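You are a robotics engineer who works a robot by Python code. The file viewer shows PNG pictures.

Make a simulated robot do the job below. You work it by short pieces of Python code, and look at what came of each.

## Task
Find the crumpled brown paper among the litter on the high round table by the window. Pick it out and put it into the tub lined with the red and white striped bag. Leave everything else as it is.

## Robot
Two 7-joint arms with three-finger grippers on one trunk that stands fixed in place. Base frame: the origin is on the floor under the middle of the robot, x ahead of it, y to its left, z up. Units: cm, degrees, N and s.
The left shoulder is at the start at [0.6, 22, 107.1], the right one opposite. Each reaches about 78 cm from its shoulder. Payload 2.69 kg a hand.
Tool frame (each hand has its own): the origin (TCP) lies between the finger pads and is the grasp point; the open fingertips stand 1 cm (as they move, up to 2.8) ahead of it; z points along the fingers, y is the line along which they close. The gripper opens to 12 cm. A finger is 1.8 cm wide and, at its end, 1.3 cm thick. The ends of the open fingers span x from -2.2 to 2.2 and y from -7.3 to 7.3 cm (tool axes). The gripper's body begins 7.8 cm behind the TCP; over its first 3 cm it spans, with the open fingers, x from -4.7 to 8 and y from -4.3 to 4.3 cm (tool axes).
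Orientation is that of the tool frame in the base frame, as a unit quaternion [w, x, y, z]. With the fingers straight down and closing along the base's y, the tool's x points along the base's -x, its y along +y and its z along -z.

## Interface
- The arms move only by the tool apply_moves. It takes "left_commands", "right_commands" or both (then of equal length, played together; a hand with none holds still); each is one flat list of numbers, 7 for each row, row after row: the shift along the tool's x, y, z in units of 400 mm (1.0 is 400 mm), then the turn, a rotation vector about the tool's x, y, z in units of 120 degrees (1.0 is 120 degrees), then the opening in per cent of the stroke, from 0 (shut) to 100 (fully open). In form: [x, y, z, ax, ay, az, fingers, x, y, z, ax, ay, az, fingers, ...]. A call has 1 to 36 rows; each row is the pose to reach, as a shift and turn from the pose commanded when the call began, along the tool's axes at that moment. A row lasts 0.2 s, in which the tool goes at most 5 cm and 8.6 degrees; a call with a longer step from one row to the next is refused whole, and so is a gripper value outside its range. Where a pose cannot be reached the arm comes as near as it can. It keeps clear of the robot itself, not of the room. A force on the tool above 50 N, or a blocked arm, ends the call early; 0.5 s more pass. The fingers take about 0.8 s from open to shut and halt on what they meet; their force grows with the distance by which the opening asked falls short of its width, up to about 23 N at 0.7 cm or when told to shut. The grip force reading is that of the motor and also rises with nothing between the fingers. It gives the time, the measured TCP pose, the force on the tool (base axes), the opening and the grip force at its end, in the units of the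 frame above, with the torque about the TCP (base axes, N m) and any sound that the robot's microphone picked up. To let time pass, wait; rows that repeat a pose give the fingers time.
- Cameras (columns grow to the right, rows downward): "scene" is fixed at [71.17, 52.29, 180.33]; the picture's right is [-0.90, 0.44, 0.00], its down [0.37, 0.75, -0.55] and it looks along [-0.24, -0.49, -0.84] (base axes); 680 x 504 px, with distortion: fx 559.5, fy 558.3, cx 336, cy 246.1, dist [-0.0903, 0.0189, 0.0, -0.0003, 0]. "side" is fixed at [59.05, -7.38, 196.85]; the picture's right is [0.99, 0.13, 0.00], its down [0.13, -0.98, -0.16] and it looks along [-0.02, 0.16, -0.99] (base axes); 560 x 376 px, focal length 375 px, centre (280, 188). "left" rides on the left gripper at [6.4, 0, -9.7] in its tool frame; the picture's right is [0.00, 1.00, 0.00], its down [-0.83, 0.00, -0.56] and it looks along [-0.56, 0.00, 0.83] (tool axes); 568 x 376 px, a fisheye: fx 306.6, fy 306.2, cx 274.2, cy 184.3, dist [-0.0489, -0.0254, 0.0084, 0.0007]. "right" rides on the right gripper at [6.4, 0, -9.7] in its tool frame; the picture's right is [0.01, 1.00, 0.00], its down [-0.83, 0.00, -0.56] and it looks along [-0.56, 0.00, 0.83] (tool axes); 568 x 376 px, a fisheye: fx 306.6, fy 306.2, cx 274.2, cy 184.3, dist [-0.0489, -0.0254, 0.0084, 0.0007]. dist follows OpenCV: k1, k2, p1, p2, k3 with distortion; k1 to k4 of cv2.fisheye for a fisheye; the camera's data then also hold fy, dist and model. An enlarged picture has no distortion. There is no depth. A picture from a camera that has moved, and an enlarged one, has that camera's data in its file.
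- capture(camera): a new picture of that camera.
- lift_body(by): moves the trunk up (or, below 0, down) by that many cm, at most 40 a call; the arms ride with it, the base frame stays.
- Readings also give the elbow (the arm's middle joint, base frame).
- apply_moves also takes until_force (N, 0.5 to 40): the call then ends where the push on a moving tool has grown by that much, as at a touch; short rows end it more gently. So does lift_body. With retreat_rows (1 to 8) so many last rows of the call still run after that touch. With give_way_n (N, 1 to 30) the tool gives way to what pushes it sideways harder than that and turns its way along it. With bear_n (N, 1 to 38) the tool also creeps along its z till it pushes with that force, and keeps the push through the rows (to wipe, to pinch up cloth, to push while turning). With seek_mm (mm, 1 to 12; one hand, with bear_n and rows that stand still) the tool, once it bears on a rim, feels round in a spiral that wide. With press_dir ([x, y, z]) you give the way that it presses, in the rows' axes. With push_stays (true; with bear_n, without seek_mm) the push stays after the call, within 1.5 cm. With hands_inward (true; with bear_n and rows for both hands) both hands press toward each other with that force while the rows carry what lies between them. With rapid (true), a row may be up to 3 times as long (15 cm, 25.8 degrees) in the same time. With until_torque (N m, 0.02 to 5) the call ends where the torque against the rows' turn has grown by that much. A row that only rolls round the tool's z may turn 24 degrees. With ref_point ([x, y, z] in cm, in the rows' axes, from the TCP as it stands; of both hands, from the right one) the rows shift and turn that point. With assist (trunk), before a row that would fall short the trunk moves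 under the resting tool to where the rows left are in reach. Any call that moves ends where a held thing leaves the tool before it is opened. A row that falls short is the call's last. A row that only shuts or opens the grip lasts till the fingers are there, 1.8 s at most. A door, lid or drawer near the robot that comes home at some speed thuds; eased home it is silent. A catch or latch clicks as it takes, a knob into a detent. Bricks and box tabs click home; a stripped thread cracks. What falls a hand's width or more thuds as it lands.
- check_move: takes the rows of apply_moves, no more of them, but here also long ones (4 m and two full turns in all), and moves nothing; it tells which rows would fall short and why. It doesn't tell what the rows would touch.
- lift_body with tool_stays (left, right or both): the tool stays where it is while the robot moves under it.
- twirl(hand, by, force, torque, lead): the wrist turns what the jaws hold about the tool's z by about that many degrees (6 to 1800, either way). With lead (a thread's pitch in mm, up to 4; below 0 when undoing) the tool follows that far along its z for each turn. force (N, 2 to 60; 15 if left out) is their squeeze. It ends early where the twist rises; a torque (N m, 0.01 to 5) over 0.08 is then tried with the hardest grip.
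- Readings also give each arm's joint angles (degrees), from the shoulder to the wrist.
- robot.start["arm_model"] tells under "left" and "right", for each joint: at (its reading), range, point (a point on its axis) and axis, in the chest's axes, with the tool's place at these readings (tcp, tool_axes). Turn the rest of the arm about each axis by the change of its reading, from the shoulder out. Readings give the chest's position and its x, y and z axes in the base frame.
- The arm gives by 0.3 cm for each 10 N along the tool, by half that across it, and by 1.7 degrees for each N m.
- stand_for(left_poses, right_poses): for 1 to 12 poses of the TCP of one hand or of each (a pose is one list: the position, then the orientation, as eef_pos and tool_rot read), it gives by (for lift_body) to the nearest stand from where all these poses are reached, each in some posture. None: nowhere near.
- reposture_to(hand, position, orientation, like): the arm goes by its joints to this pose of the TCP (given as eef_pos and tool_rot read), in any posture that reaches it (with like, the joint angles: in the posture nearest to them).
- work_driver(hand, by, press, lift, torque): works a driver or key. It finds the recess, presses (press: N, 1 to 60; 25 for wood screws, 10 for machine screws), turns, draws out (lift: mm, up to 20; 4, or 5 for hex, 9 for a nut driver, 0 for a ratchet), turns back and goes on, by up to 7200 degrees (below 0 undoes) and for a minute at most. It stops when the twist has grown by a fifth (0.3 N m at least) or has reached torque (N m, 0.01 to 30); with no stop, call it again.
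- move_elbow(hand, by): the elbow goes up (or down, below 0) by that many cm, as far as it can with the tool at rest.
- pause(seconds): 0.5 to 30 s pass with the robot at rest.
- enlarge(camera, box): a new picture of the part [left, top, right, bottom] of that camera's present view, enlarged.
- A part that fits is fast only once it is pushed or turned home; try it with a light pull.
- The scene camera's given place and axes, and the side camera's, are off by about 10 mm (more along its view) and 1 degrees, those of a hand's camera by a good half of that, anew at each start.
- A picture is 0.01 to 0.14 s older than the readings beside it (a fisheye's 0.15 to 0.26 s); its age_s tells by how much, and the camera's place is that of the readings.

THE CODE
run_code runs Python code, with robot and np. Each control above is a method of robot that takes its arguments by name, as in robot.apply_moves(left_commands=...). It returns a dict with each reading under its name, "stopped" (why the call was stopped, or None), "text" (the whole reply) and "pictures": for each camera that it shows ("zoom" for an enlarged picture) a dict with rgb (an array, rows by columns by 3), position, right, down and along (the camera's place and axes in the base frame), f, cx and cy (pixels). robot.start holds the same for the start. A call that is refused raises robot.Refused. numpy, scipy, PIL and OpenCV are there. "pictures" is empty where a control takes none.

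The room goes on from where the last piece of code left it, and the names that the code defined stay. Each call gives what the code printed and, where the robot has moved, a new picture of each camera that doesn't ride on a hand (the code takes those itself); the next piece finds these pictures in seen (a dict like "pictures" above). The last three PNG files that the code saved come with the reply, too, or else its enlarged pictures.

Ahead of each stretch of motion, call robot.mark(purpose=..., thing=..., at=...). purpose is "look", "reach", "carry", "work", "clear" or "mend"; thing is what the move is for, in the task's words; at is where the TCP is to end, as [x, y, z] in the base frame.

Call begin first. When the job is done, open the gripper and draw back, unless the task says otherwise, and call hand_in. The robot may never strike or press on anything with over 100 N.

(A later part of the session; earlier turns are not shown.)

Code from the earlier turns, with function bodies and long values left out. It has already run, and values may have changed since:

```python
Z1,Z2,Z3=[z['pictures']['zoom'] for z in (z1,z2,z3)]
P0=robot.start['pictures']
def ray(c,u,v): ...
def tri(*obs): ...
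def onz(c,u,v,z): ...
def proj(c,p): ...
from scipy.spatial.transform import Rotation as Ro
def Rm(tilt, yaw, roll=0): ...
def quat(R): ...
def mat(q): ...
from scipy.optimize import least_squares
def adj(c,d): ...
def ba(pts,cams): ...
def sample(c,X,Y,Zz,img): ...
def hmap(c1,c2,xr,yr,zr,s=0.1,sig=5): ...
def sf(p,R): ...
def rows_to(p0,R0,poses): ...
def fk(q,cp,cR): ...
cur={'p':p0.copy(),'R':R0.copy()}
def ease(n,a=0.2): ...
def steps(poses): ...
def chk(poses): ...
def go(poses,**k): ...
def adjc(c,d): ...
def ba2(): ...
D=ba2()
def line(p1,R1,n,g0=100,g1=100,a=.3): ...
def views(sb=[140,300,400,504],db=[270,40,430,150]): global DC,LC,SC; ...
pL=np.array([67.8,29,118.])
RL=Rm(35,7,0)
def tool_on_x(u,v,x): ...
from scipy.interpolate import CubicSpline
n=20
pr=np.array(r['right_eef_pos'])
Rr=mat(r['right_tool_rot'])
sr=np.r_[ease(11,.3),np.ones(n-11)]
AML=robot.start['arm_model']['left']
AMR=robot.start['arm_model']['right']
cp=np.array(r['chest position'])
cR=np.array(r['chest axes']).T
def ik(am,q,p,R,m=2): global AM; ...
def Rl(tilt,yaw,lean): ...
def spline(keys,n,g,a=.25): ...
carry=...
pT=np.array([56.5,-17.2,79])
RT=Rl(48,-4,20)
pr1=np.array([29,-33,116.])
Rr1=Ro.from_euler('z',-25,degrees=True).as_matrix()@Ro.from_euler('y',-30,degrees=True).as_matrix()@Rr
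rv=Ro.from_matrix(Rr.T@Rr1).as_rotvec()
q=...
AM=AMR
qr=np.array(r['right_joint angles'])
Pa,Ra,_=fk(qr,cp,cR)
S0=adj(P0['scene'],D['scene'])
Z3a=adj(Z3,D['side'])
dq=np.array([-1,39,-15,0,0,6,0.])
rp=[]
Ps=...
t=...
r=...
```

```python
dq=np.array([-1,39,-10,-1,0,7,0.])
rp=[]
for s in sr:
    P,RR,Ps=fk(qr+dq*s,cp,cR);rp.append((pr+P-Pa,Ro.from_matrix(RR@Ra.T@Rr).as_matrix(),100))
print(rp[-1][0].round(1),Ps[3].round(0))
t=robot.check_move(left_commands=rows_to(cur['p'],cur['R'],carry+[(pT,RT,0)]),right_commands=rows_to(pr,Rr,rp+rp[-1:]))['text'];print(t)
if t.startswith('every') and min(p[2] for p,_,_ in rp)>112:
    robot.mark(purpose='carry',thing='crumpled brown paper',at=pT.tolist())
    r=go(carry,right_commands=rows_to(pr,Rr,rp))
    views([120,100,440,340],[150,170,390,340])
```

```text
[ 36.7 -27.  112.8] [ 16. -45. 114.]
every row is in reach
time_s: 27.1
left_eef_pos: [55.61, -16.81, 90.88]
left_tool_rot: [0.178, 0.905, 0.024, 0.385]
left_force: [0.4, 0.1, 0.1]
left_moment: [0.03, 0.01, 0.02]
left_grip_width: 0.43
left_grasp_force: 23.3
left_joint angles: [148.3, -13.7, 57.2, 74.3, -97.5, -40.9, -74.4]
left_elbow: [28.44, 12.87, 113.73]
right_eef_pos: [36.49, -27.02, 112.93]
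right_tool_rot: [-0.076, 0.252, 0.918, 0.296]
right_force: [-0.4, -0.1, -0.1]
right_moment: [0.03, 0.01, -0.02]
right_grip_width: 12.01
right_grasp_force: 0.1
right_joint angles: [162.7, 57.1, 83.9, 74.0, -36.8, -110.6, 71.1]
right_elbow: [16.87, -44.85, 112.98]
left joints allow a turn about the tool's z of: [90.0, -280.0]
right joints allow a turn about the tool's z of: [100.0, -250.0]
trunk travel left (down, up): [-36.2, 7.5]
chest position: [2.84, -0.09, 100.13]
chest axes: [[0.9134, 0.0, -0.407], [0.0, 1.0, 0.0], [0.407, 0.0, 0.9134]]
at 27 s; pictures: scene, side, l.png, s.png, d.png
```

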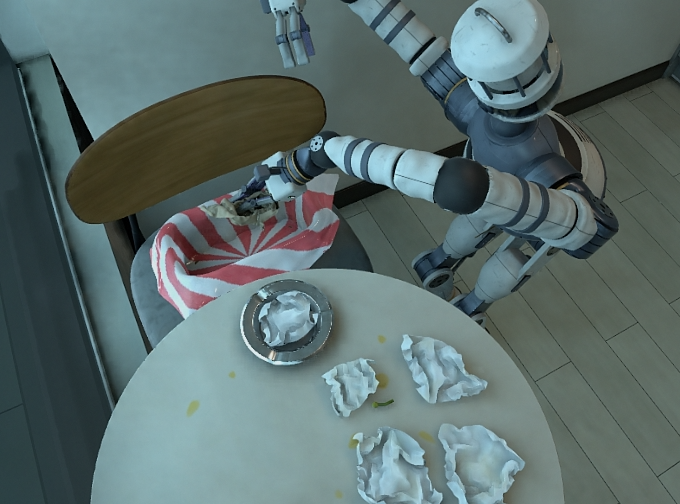

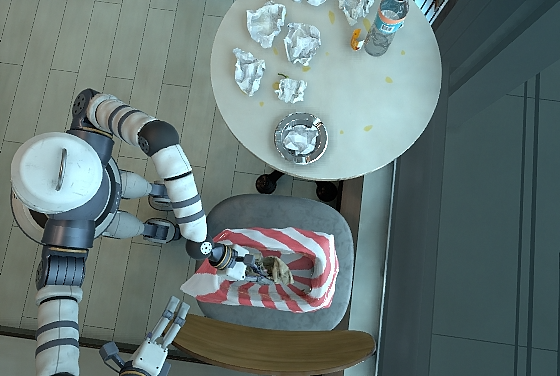

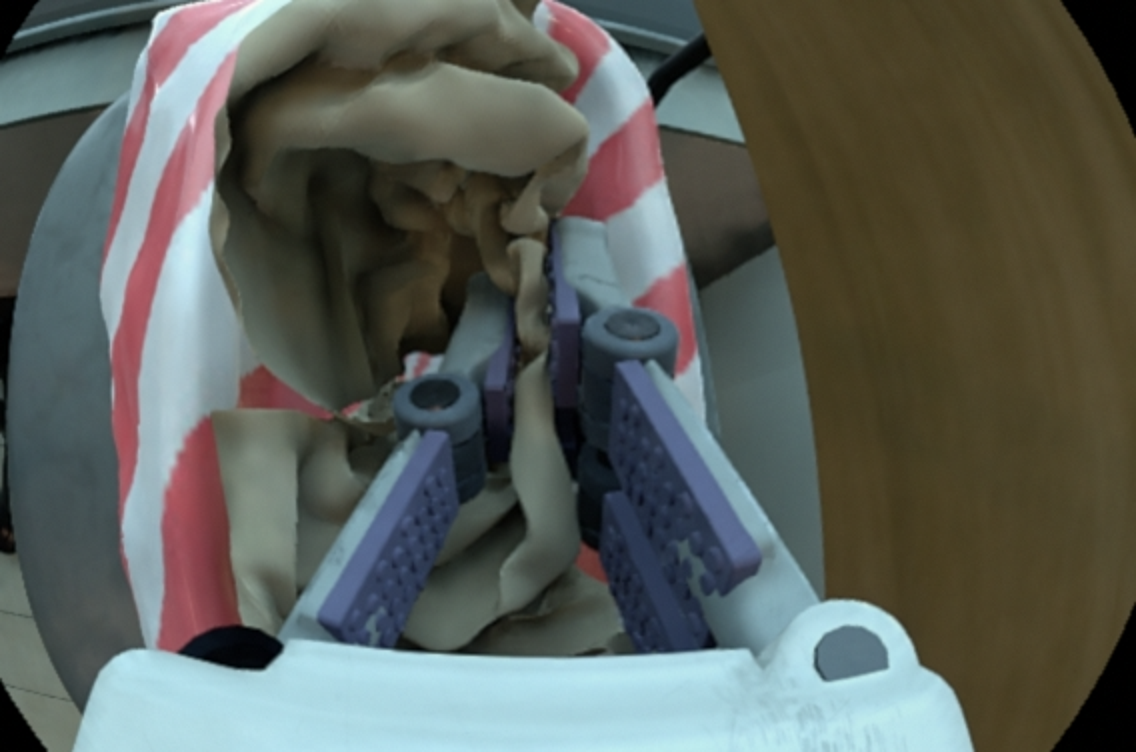

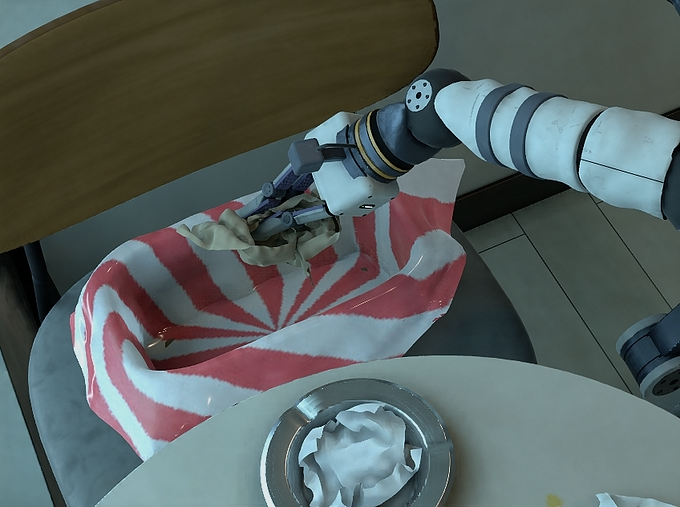

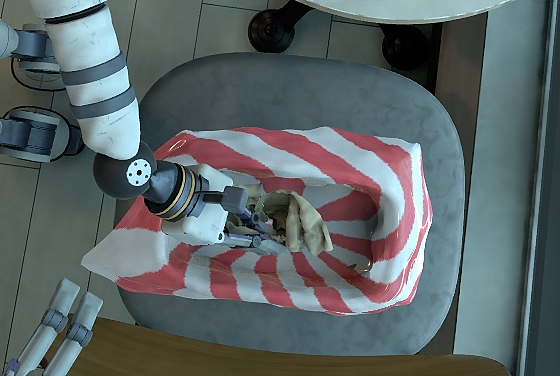

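```python
pT=np.array([57,-16.2,78.5]);RT=Rl(48,-3,19)
for nm,l in [('body',[(x,y,z) for x in(-4.7,) for y in(-4.3,4.3) for z in(-7.8,-13)]),('tips8',[(0,-5.3,2.3),(-2.2,5.3,2.3),(2.2,5.3,2.3)]),('kn',[(0,-5.9,-3),(-2.2,5.9,-3)])]:
    print(nm,[(pT+RT@np.array(v)).round(1).tolist() for v in l])
for w in ([65.99,36.28,116.72],[76.32,29.43,121.89],[59,29,115]):
    print('paper',(pT+RT@RL.T@(np.array(w)-pL)).round(1))
down=line(pT,RT,12,0,0,.2)
t=chk(down);print(t)
if t.startswith('every'):
    r=go(down,until_force=4)
    views([120,100,440,340],[150,170,390,340])
```

```text
body [[48.5, -10.8, 79.5], [45.1, -9.4, 83.1], [48.1, -19.0, 82.3], [44.6, -17.5, 85.9]]
tips8 [[58.8, -11.8, 75.2], [56.6, -22.2, 77.2], [59.9, -21.4, 80.1]]
kn [[55.3, -9.8, 78.7], [53.1, -21.3, 81.1]]
paper [56.2 -9.5 75.1]
paper [ 66.1 -16.6  80.6]
paper [ 47.9 -15.   77.1]
every row is in reach
time_s: 32.7
left_eef_pos: [56.91, -16.26, 78.56]
left_tool_rot: [0.164, 0.918, 0.034, 0.36]
left_force: [-0.5, -0.1, -0.6]
left_moment: [0.01, 0.0, 0.01]
left_grip_width: 0.24
left_grasp_force: 22.8
left_joint angles: [131.5, -17.2, 51.0, 67.5, -110.0, -38.3, -67.4]
left_elbow: [31.0, 11.21, 105.98]
right_eef_pos: [36.49, -27.02, 112.94]
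right_tool_rot: [-0.076, 0.252, 0.918, 0.296]
right_force: [-0.7, 0.2, 0.5]
right_moment: [0.02, 0.01, 0.0]
right_grip_width: 12.01
right_grasp_force: 0.0
right_joint angles: [162.6, 57.2, 83.8, 74.1, -36.8, -110.5, 71.1]
right_elbow: [16.87, -44.85, 112.98]
left joints allow a turn about the tool's z of: [40.0, -280.0]
trunk travel left (down, up): [-36.2, 7.5]
chest position: [2.83, -0.09, 100.16]
chest axes: [[0.9137, 0.0, -0.4063], [0.0, 1.0, 0.0], [0.4063, 0.0, 0.9137]]
at 33 s; pictures: scene, side, l.png, s.png, d.png
```

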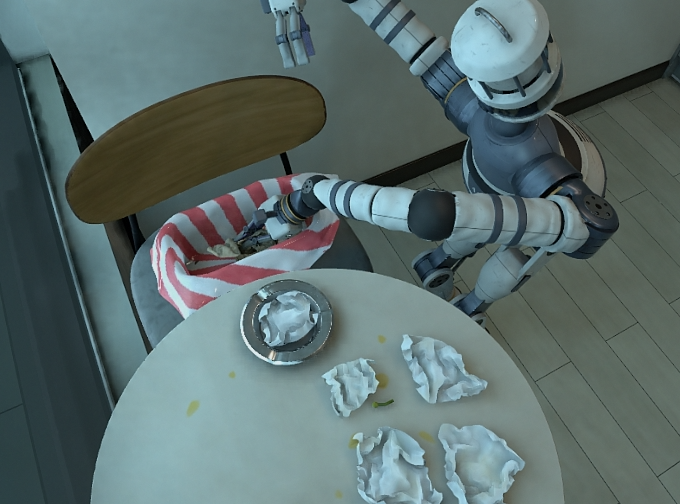

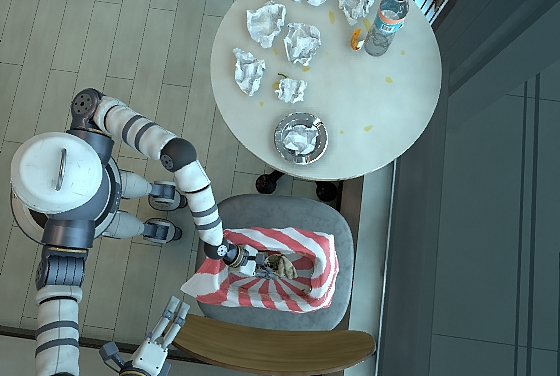

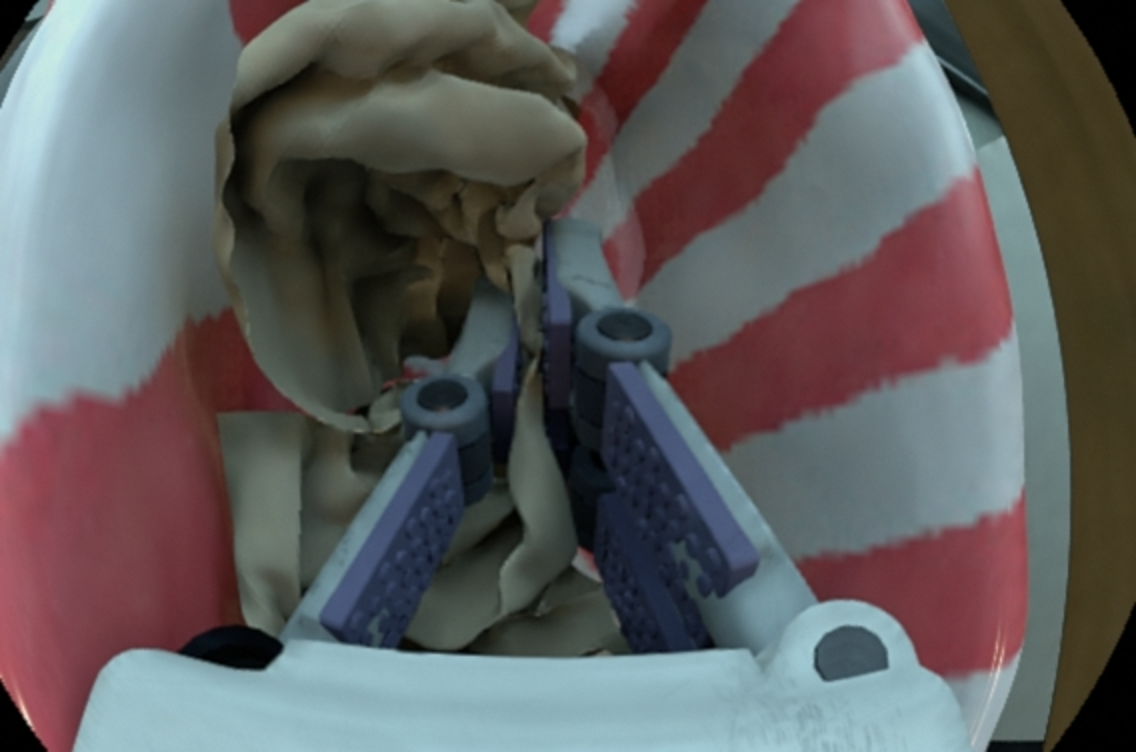

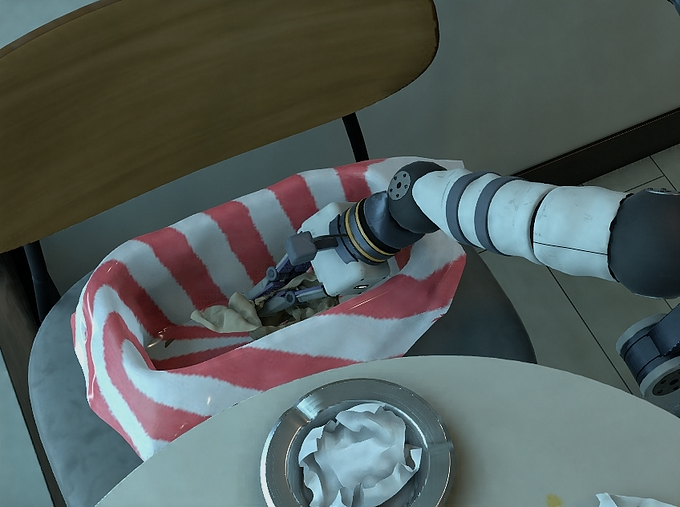

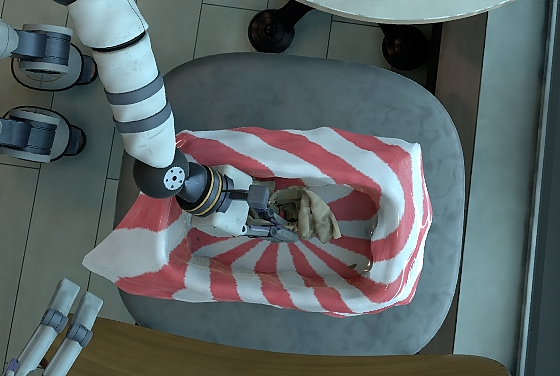

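```python
robot.mark(purpose='clear',thing='crumpled brown paper',at=[50,-13,97])
pT2=pT+[0,-.7,0]
o=line(pT2,RT,6,0,66,.1)
r=go(o+o[-1:]*2)
views([120,100,440,340],[150,170,390,340])
```

```text
time_s: 34.4
left_eef_pos: [56.99, -16.83, 78.51]
left_tool_rot: [0.162, 0.919, 0.034, 0.358]
left_force: [0.4, -0.2, 0.7]
left_mean force: [0.28, 0.24, 0.23]
left_moment: [0.01, 0.01, 0.0]
left_grip_width: 7.93
left_grasp_force: 0.0
left_joint angles: [130.9, -18.4, 51.3, 65.3, -108.0, -38.5, -69.5]
left_elbow: [30.67, 10.74, 105.59]
right_eef_pos: [36.49, -27.02, 112.94]
right_tool_rot: [-0.076, 0.252, 0.918, 0.296]
right_force: [0.3, 0.0, 0.5]
right_mean force: [-0.19, 0.04, -0.32]
right_moment: [-0.01, -0.01, -0.03]
right_grip_width: 12.01
right_grasp_force: 0.0
right_joint angles: [162.6, 57.2, 83.8, 74.1, -36.8, -110.5, 71.1]
right_elbow: [16.87, -44.85, 112.98]
left joints allow a turn about the tool's z of: [20.0, -280.0]
trunk travel left (down, up): [-36.2, 7.5]
chest position: [2.83, -0.09, 100.16]
chest axes: [[0.9137, 0.0, -0.4063], [0.0, 1.0, 0.0], [0.4063, 0.0, 0.9137]]
at 35 s; pictures: scene, side, l.png, s.png, d.png
```

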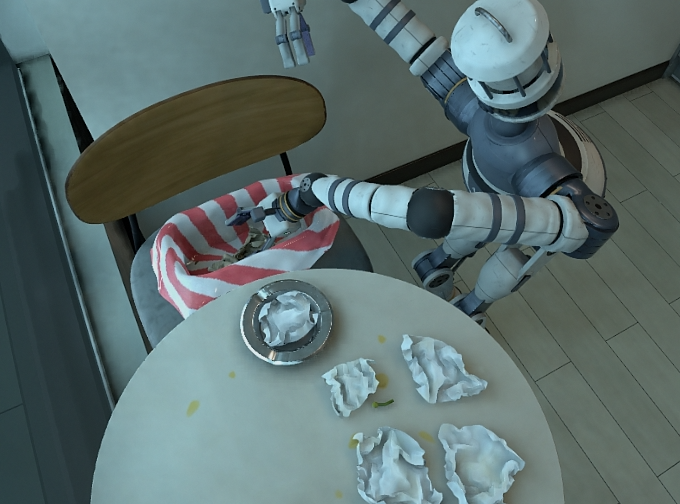

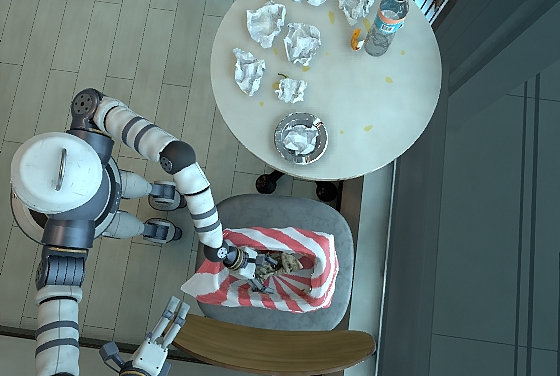

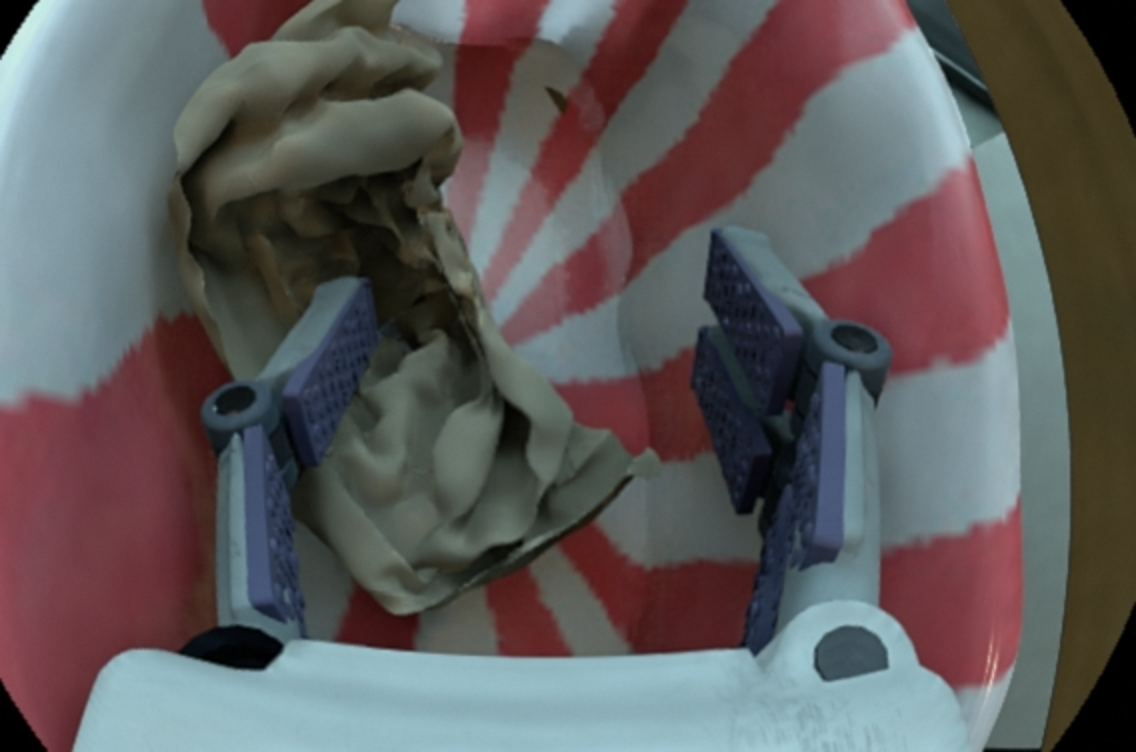

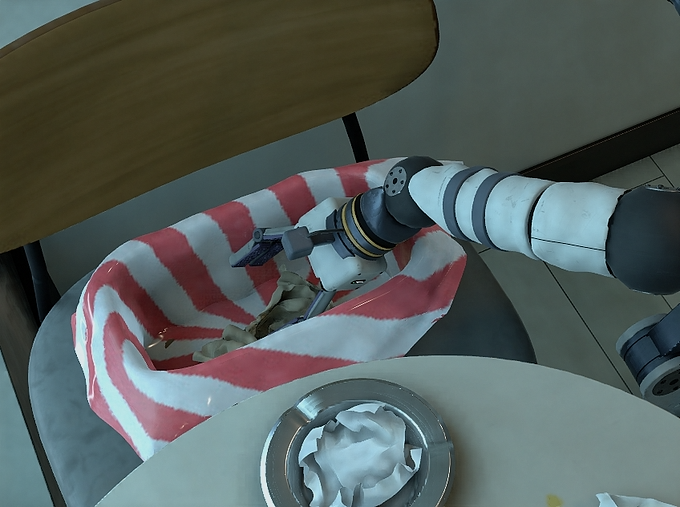

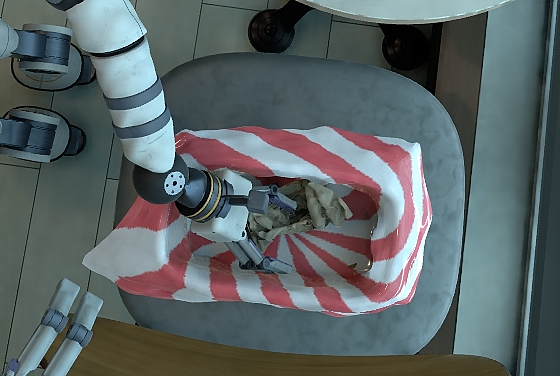

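```python
up=spline([[57,-16.9,78.5,48,-3,19],[54.5,-16.5,88,47,-4,19],[51,-13,99,45,-6,19]],12,66,.3)
up=[(p,R,float(np.interp(p[2],[89,98],[66,100]))) for p,R,g in up]
t=chk(up);print(t)
if t.startswith('every'):
    r=go(up)
    views([120,140,380,340],[160,190,380,376])
```

```text
every row is in reach
time_s: 37.3
left_eef_pos: [50.96, -13.09, 99.09]
left_tool_rot: [0.172, 0.907, 0.017, 0.385]
left_force: [0.5, -0.6, -1.2]
left_moment: [0.01, 0.01, 0.0]
left_grip_width: 11.86
left_grasp_force: 0.1
left_joint angles: [158.2, -2.2, 67.4, 88.0, -93.6, -50.1, -78.4]
left_elbow: [26.56, 18.35, 118.51]
right_eef_pos: [36.51, -27.03, 112.92]
right_tool_rot: [-0.076, 0.252, 0.918, 0.297]
right_force: [0.9, -0.7, 0.2]
right_moment: [-0.03, 0.0, -0.04]
right_grip_width: 12.01
right_grasp_force: 0.2
right_joint angles: [162.8, 57.1, 83.9, 73.9, -36.8, -110.7, 71.1]
right_elbow: [16.89, -44.89, 112.62]
left joints allow a turn about the tool's z of: [90.0, -250.0]
trunk travel left (down, up): [-36.2, 7.5]
chest position: [2.94, -0.0, 100.05]
chest axes: [[0.9128, 0.0, -0.4084], [0.0, 1.0, 0.0], [0.4084, 0.0, 0.9128]]
at 37 s; pictures: scene, side, l.png, s.png, d.png
```

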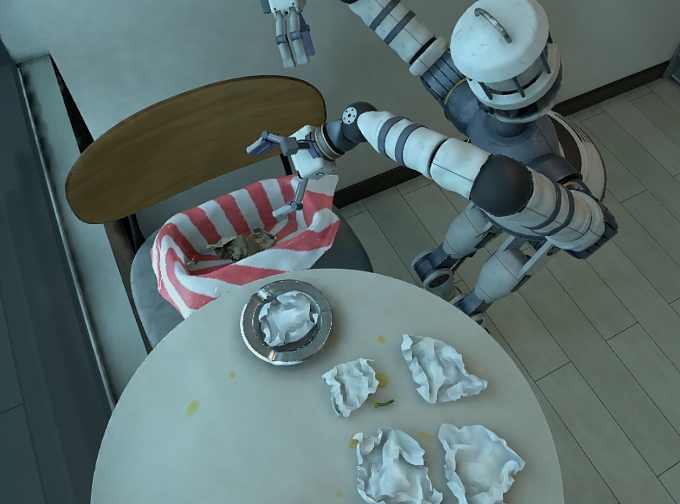

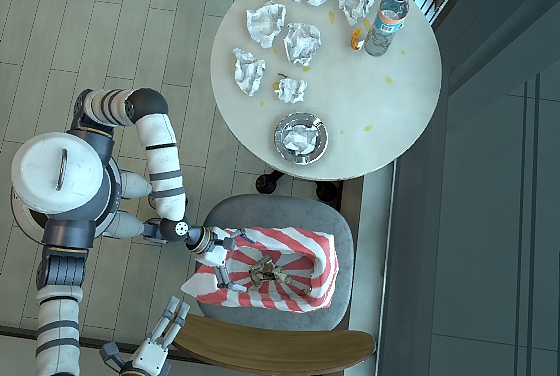

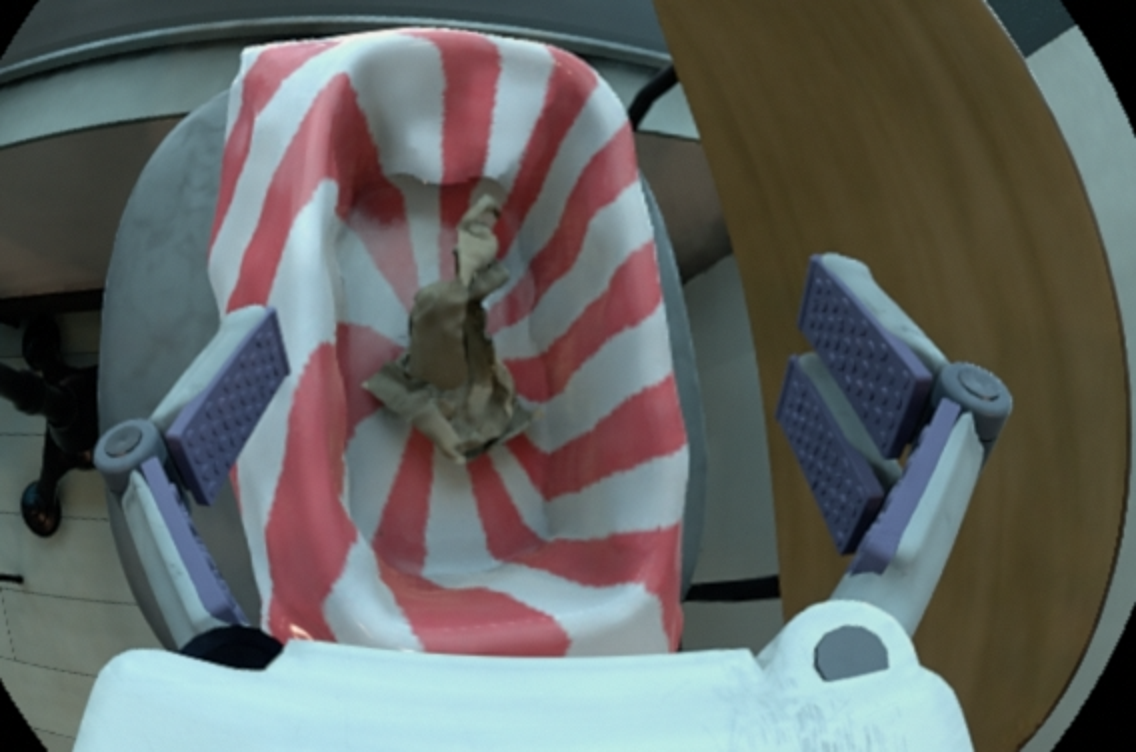

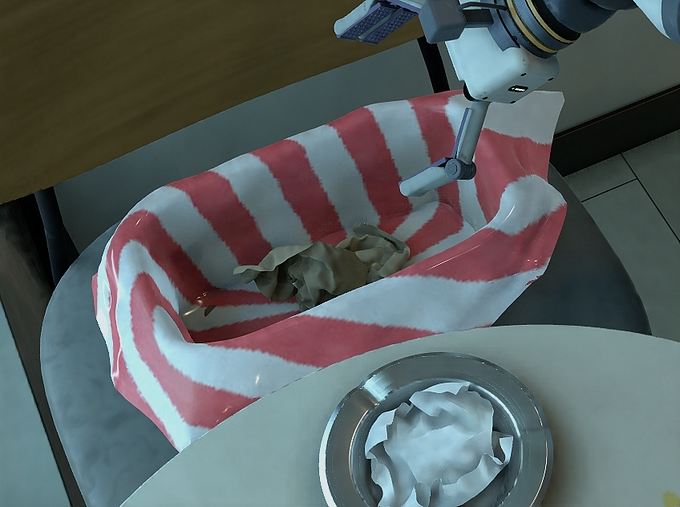

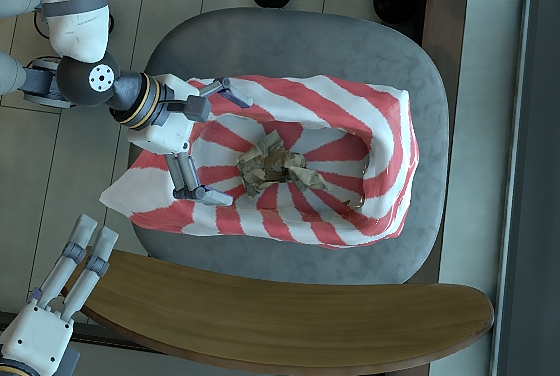

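Request:
hand_in()

```text
Handed in.
```

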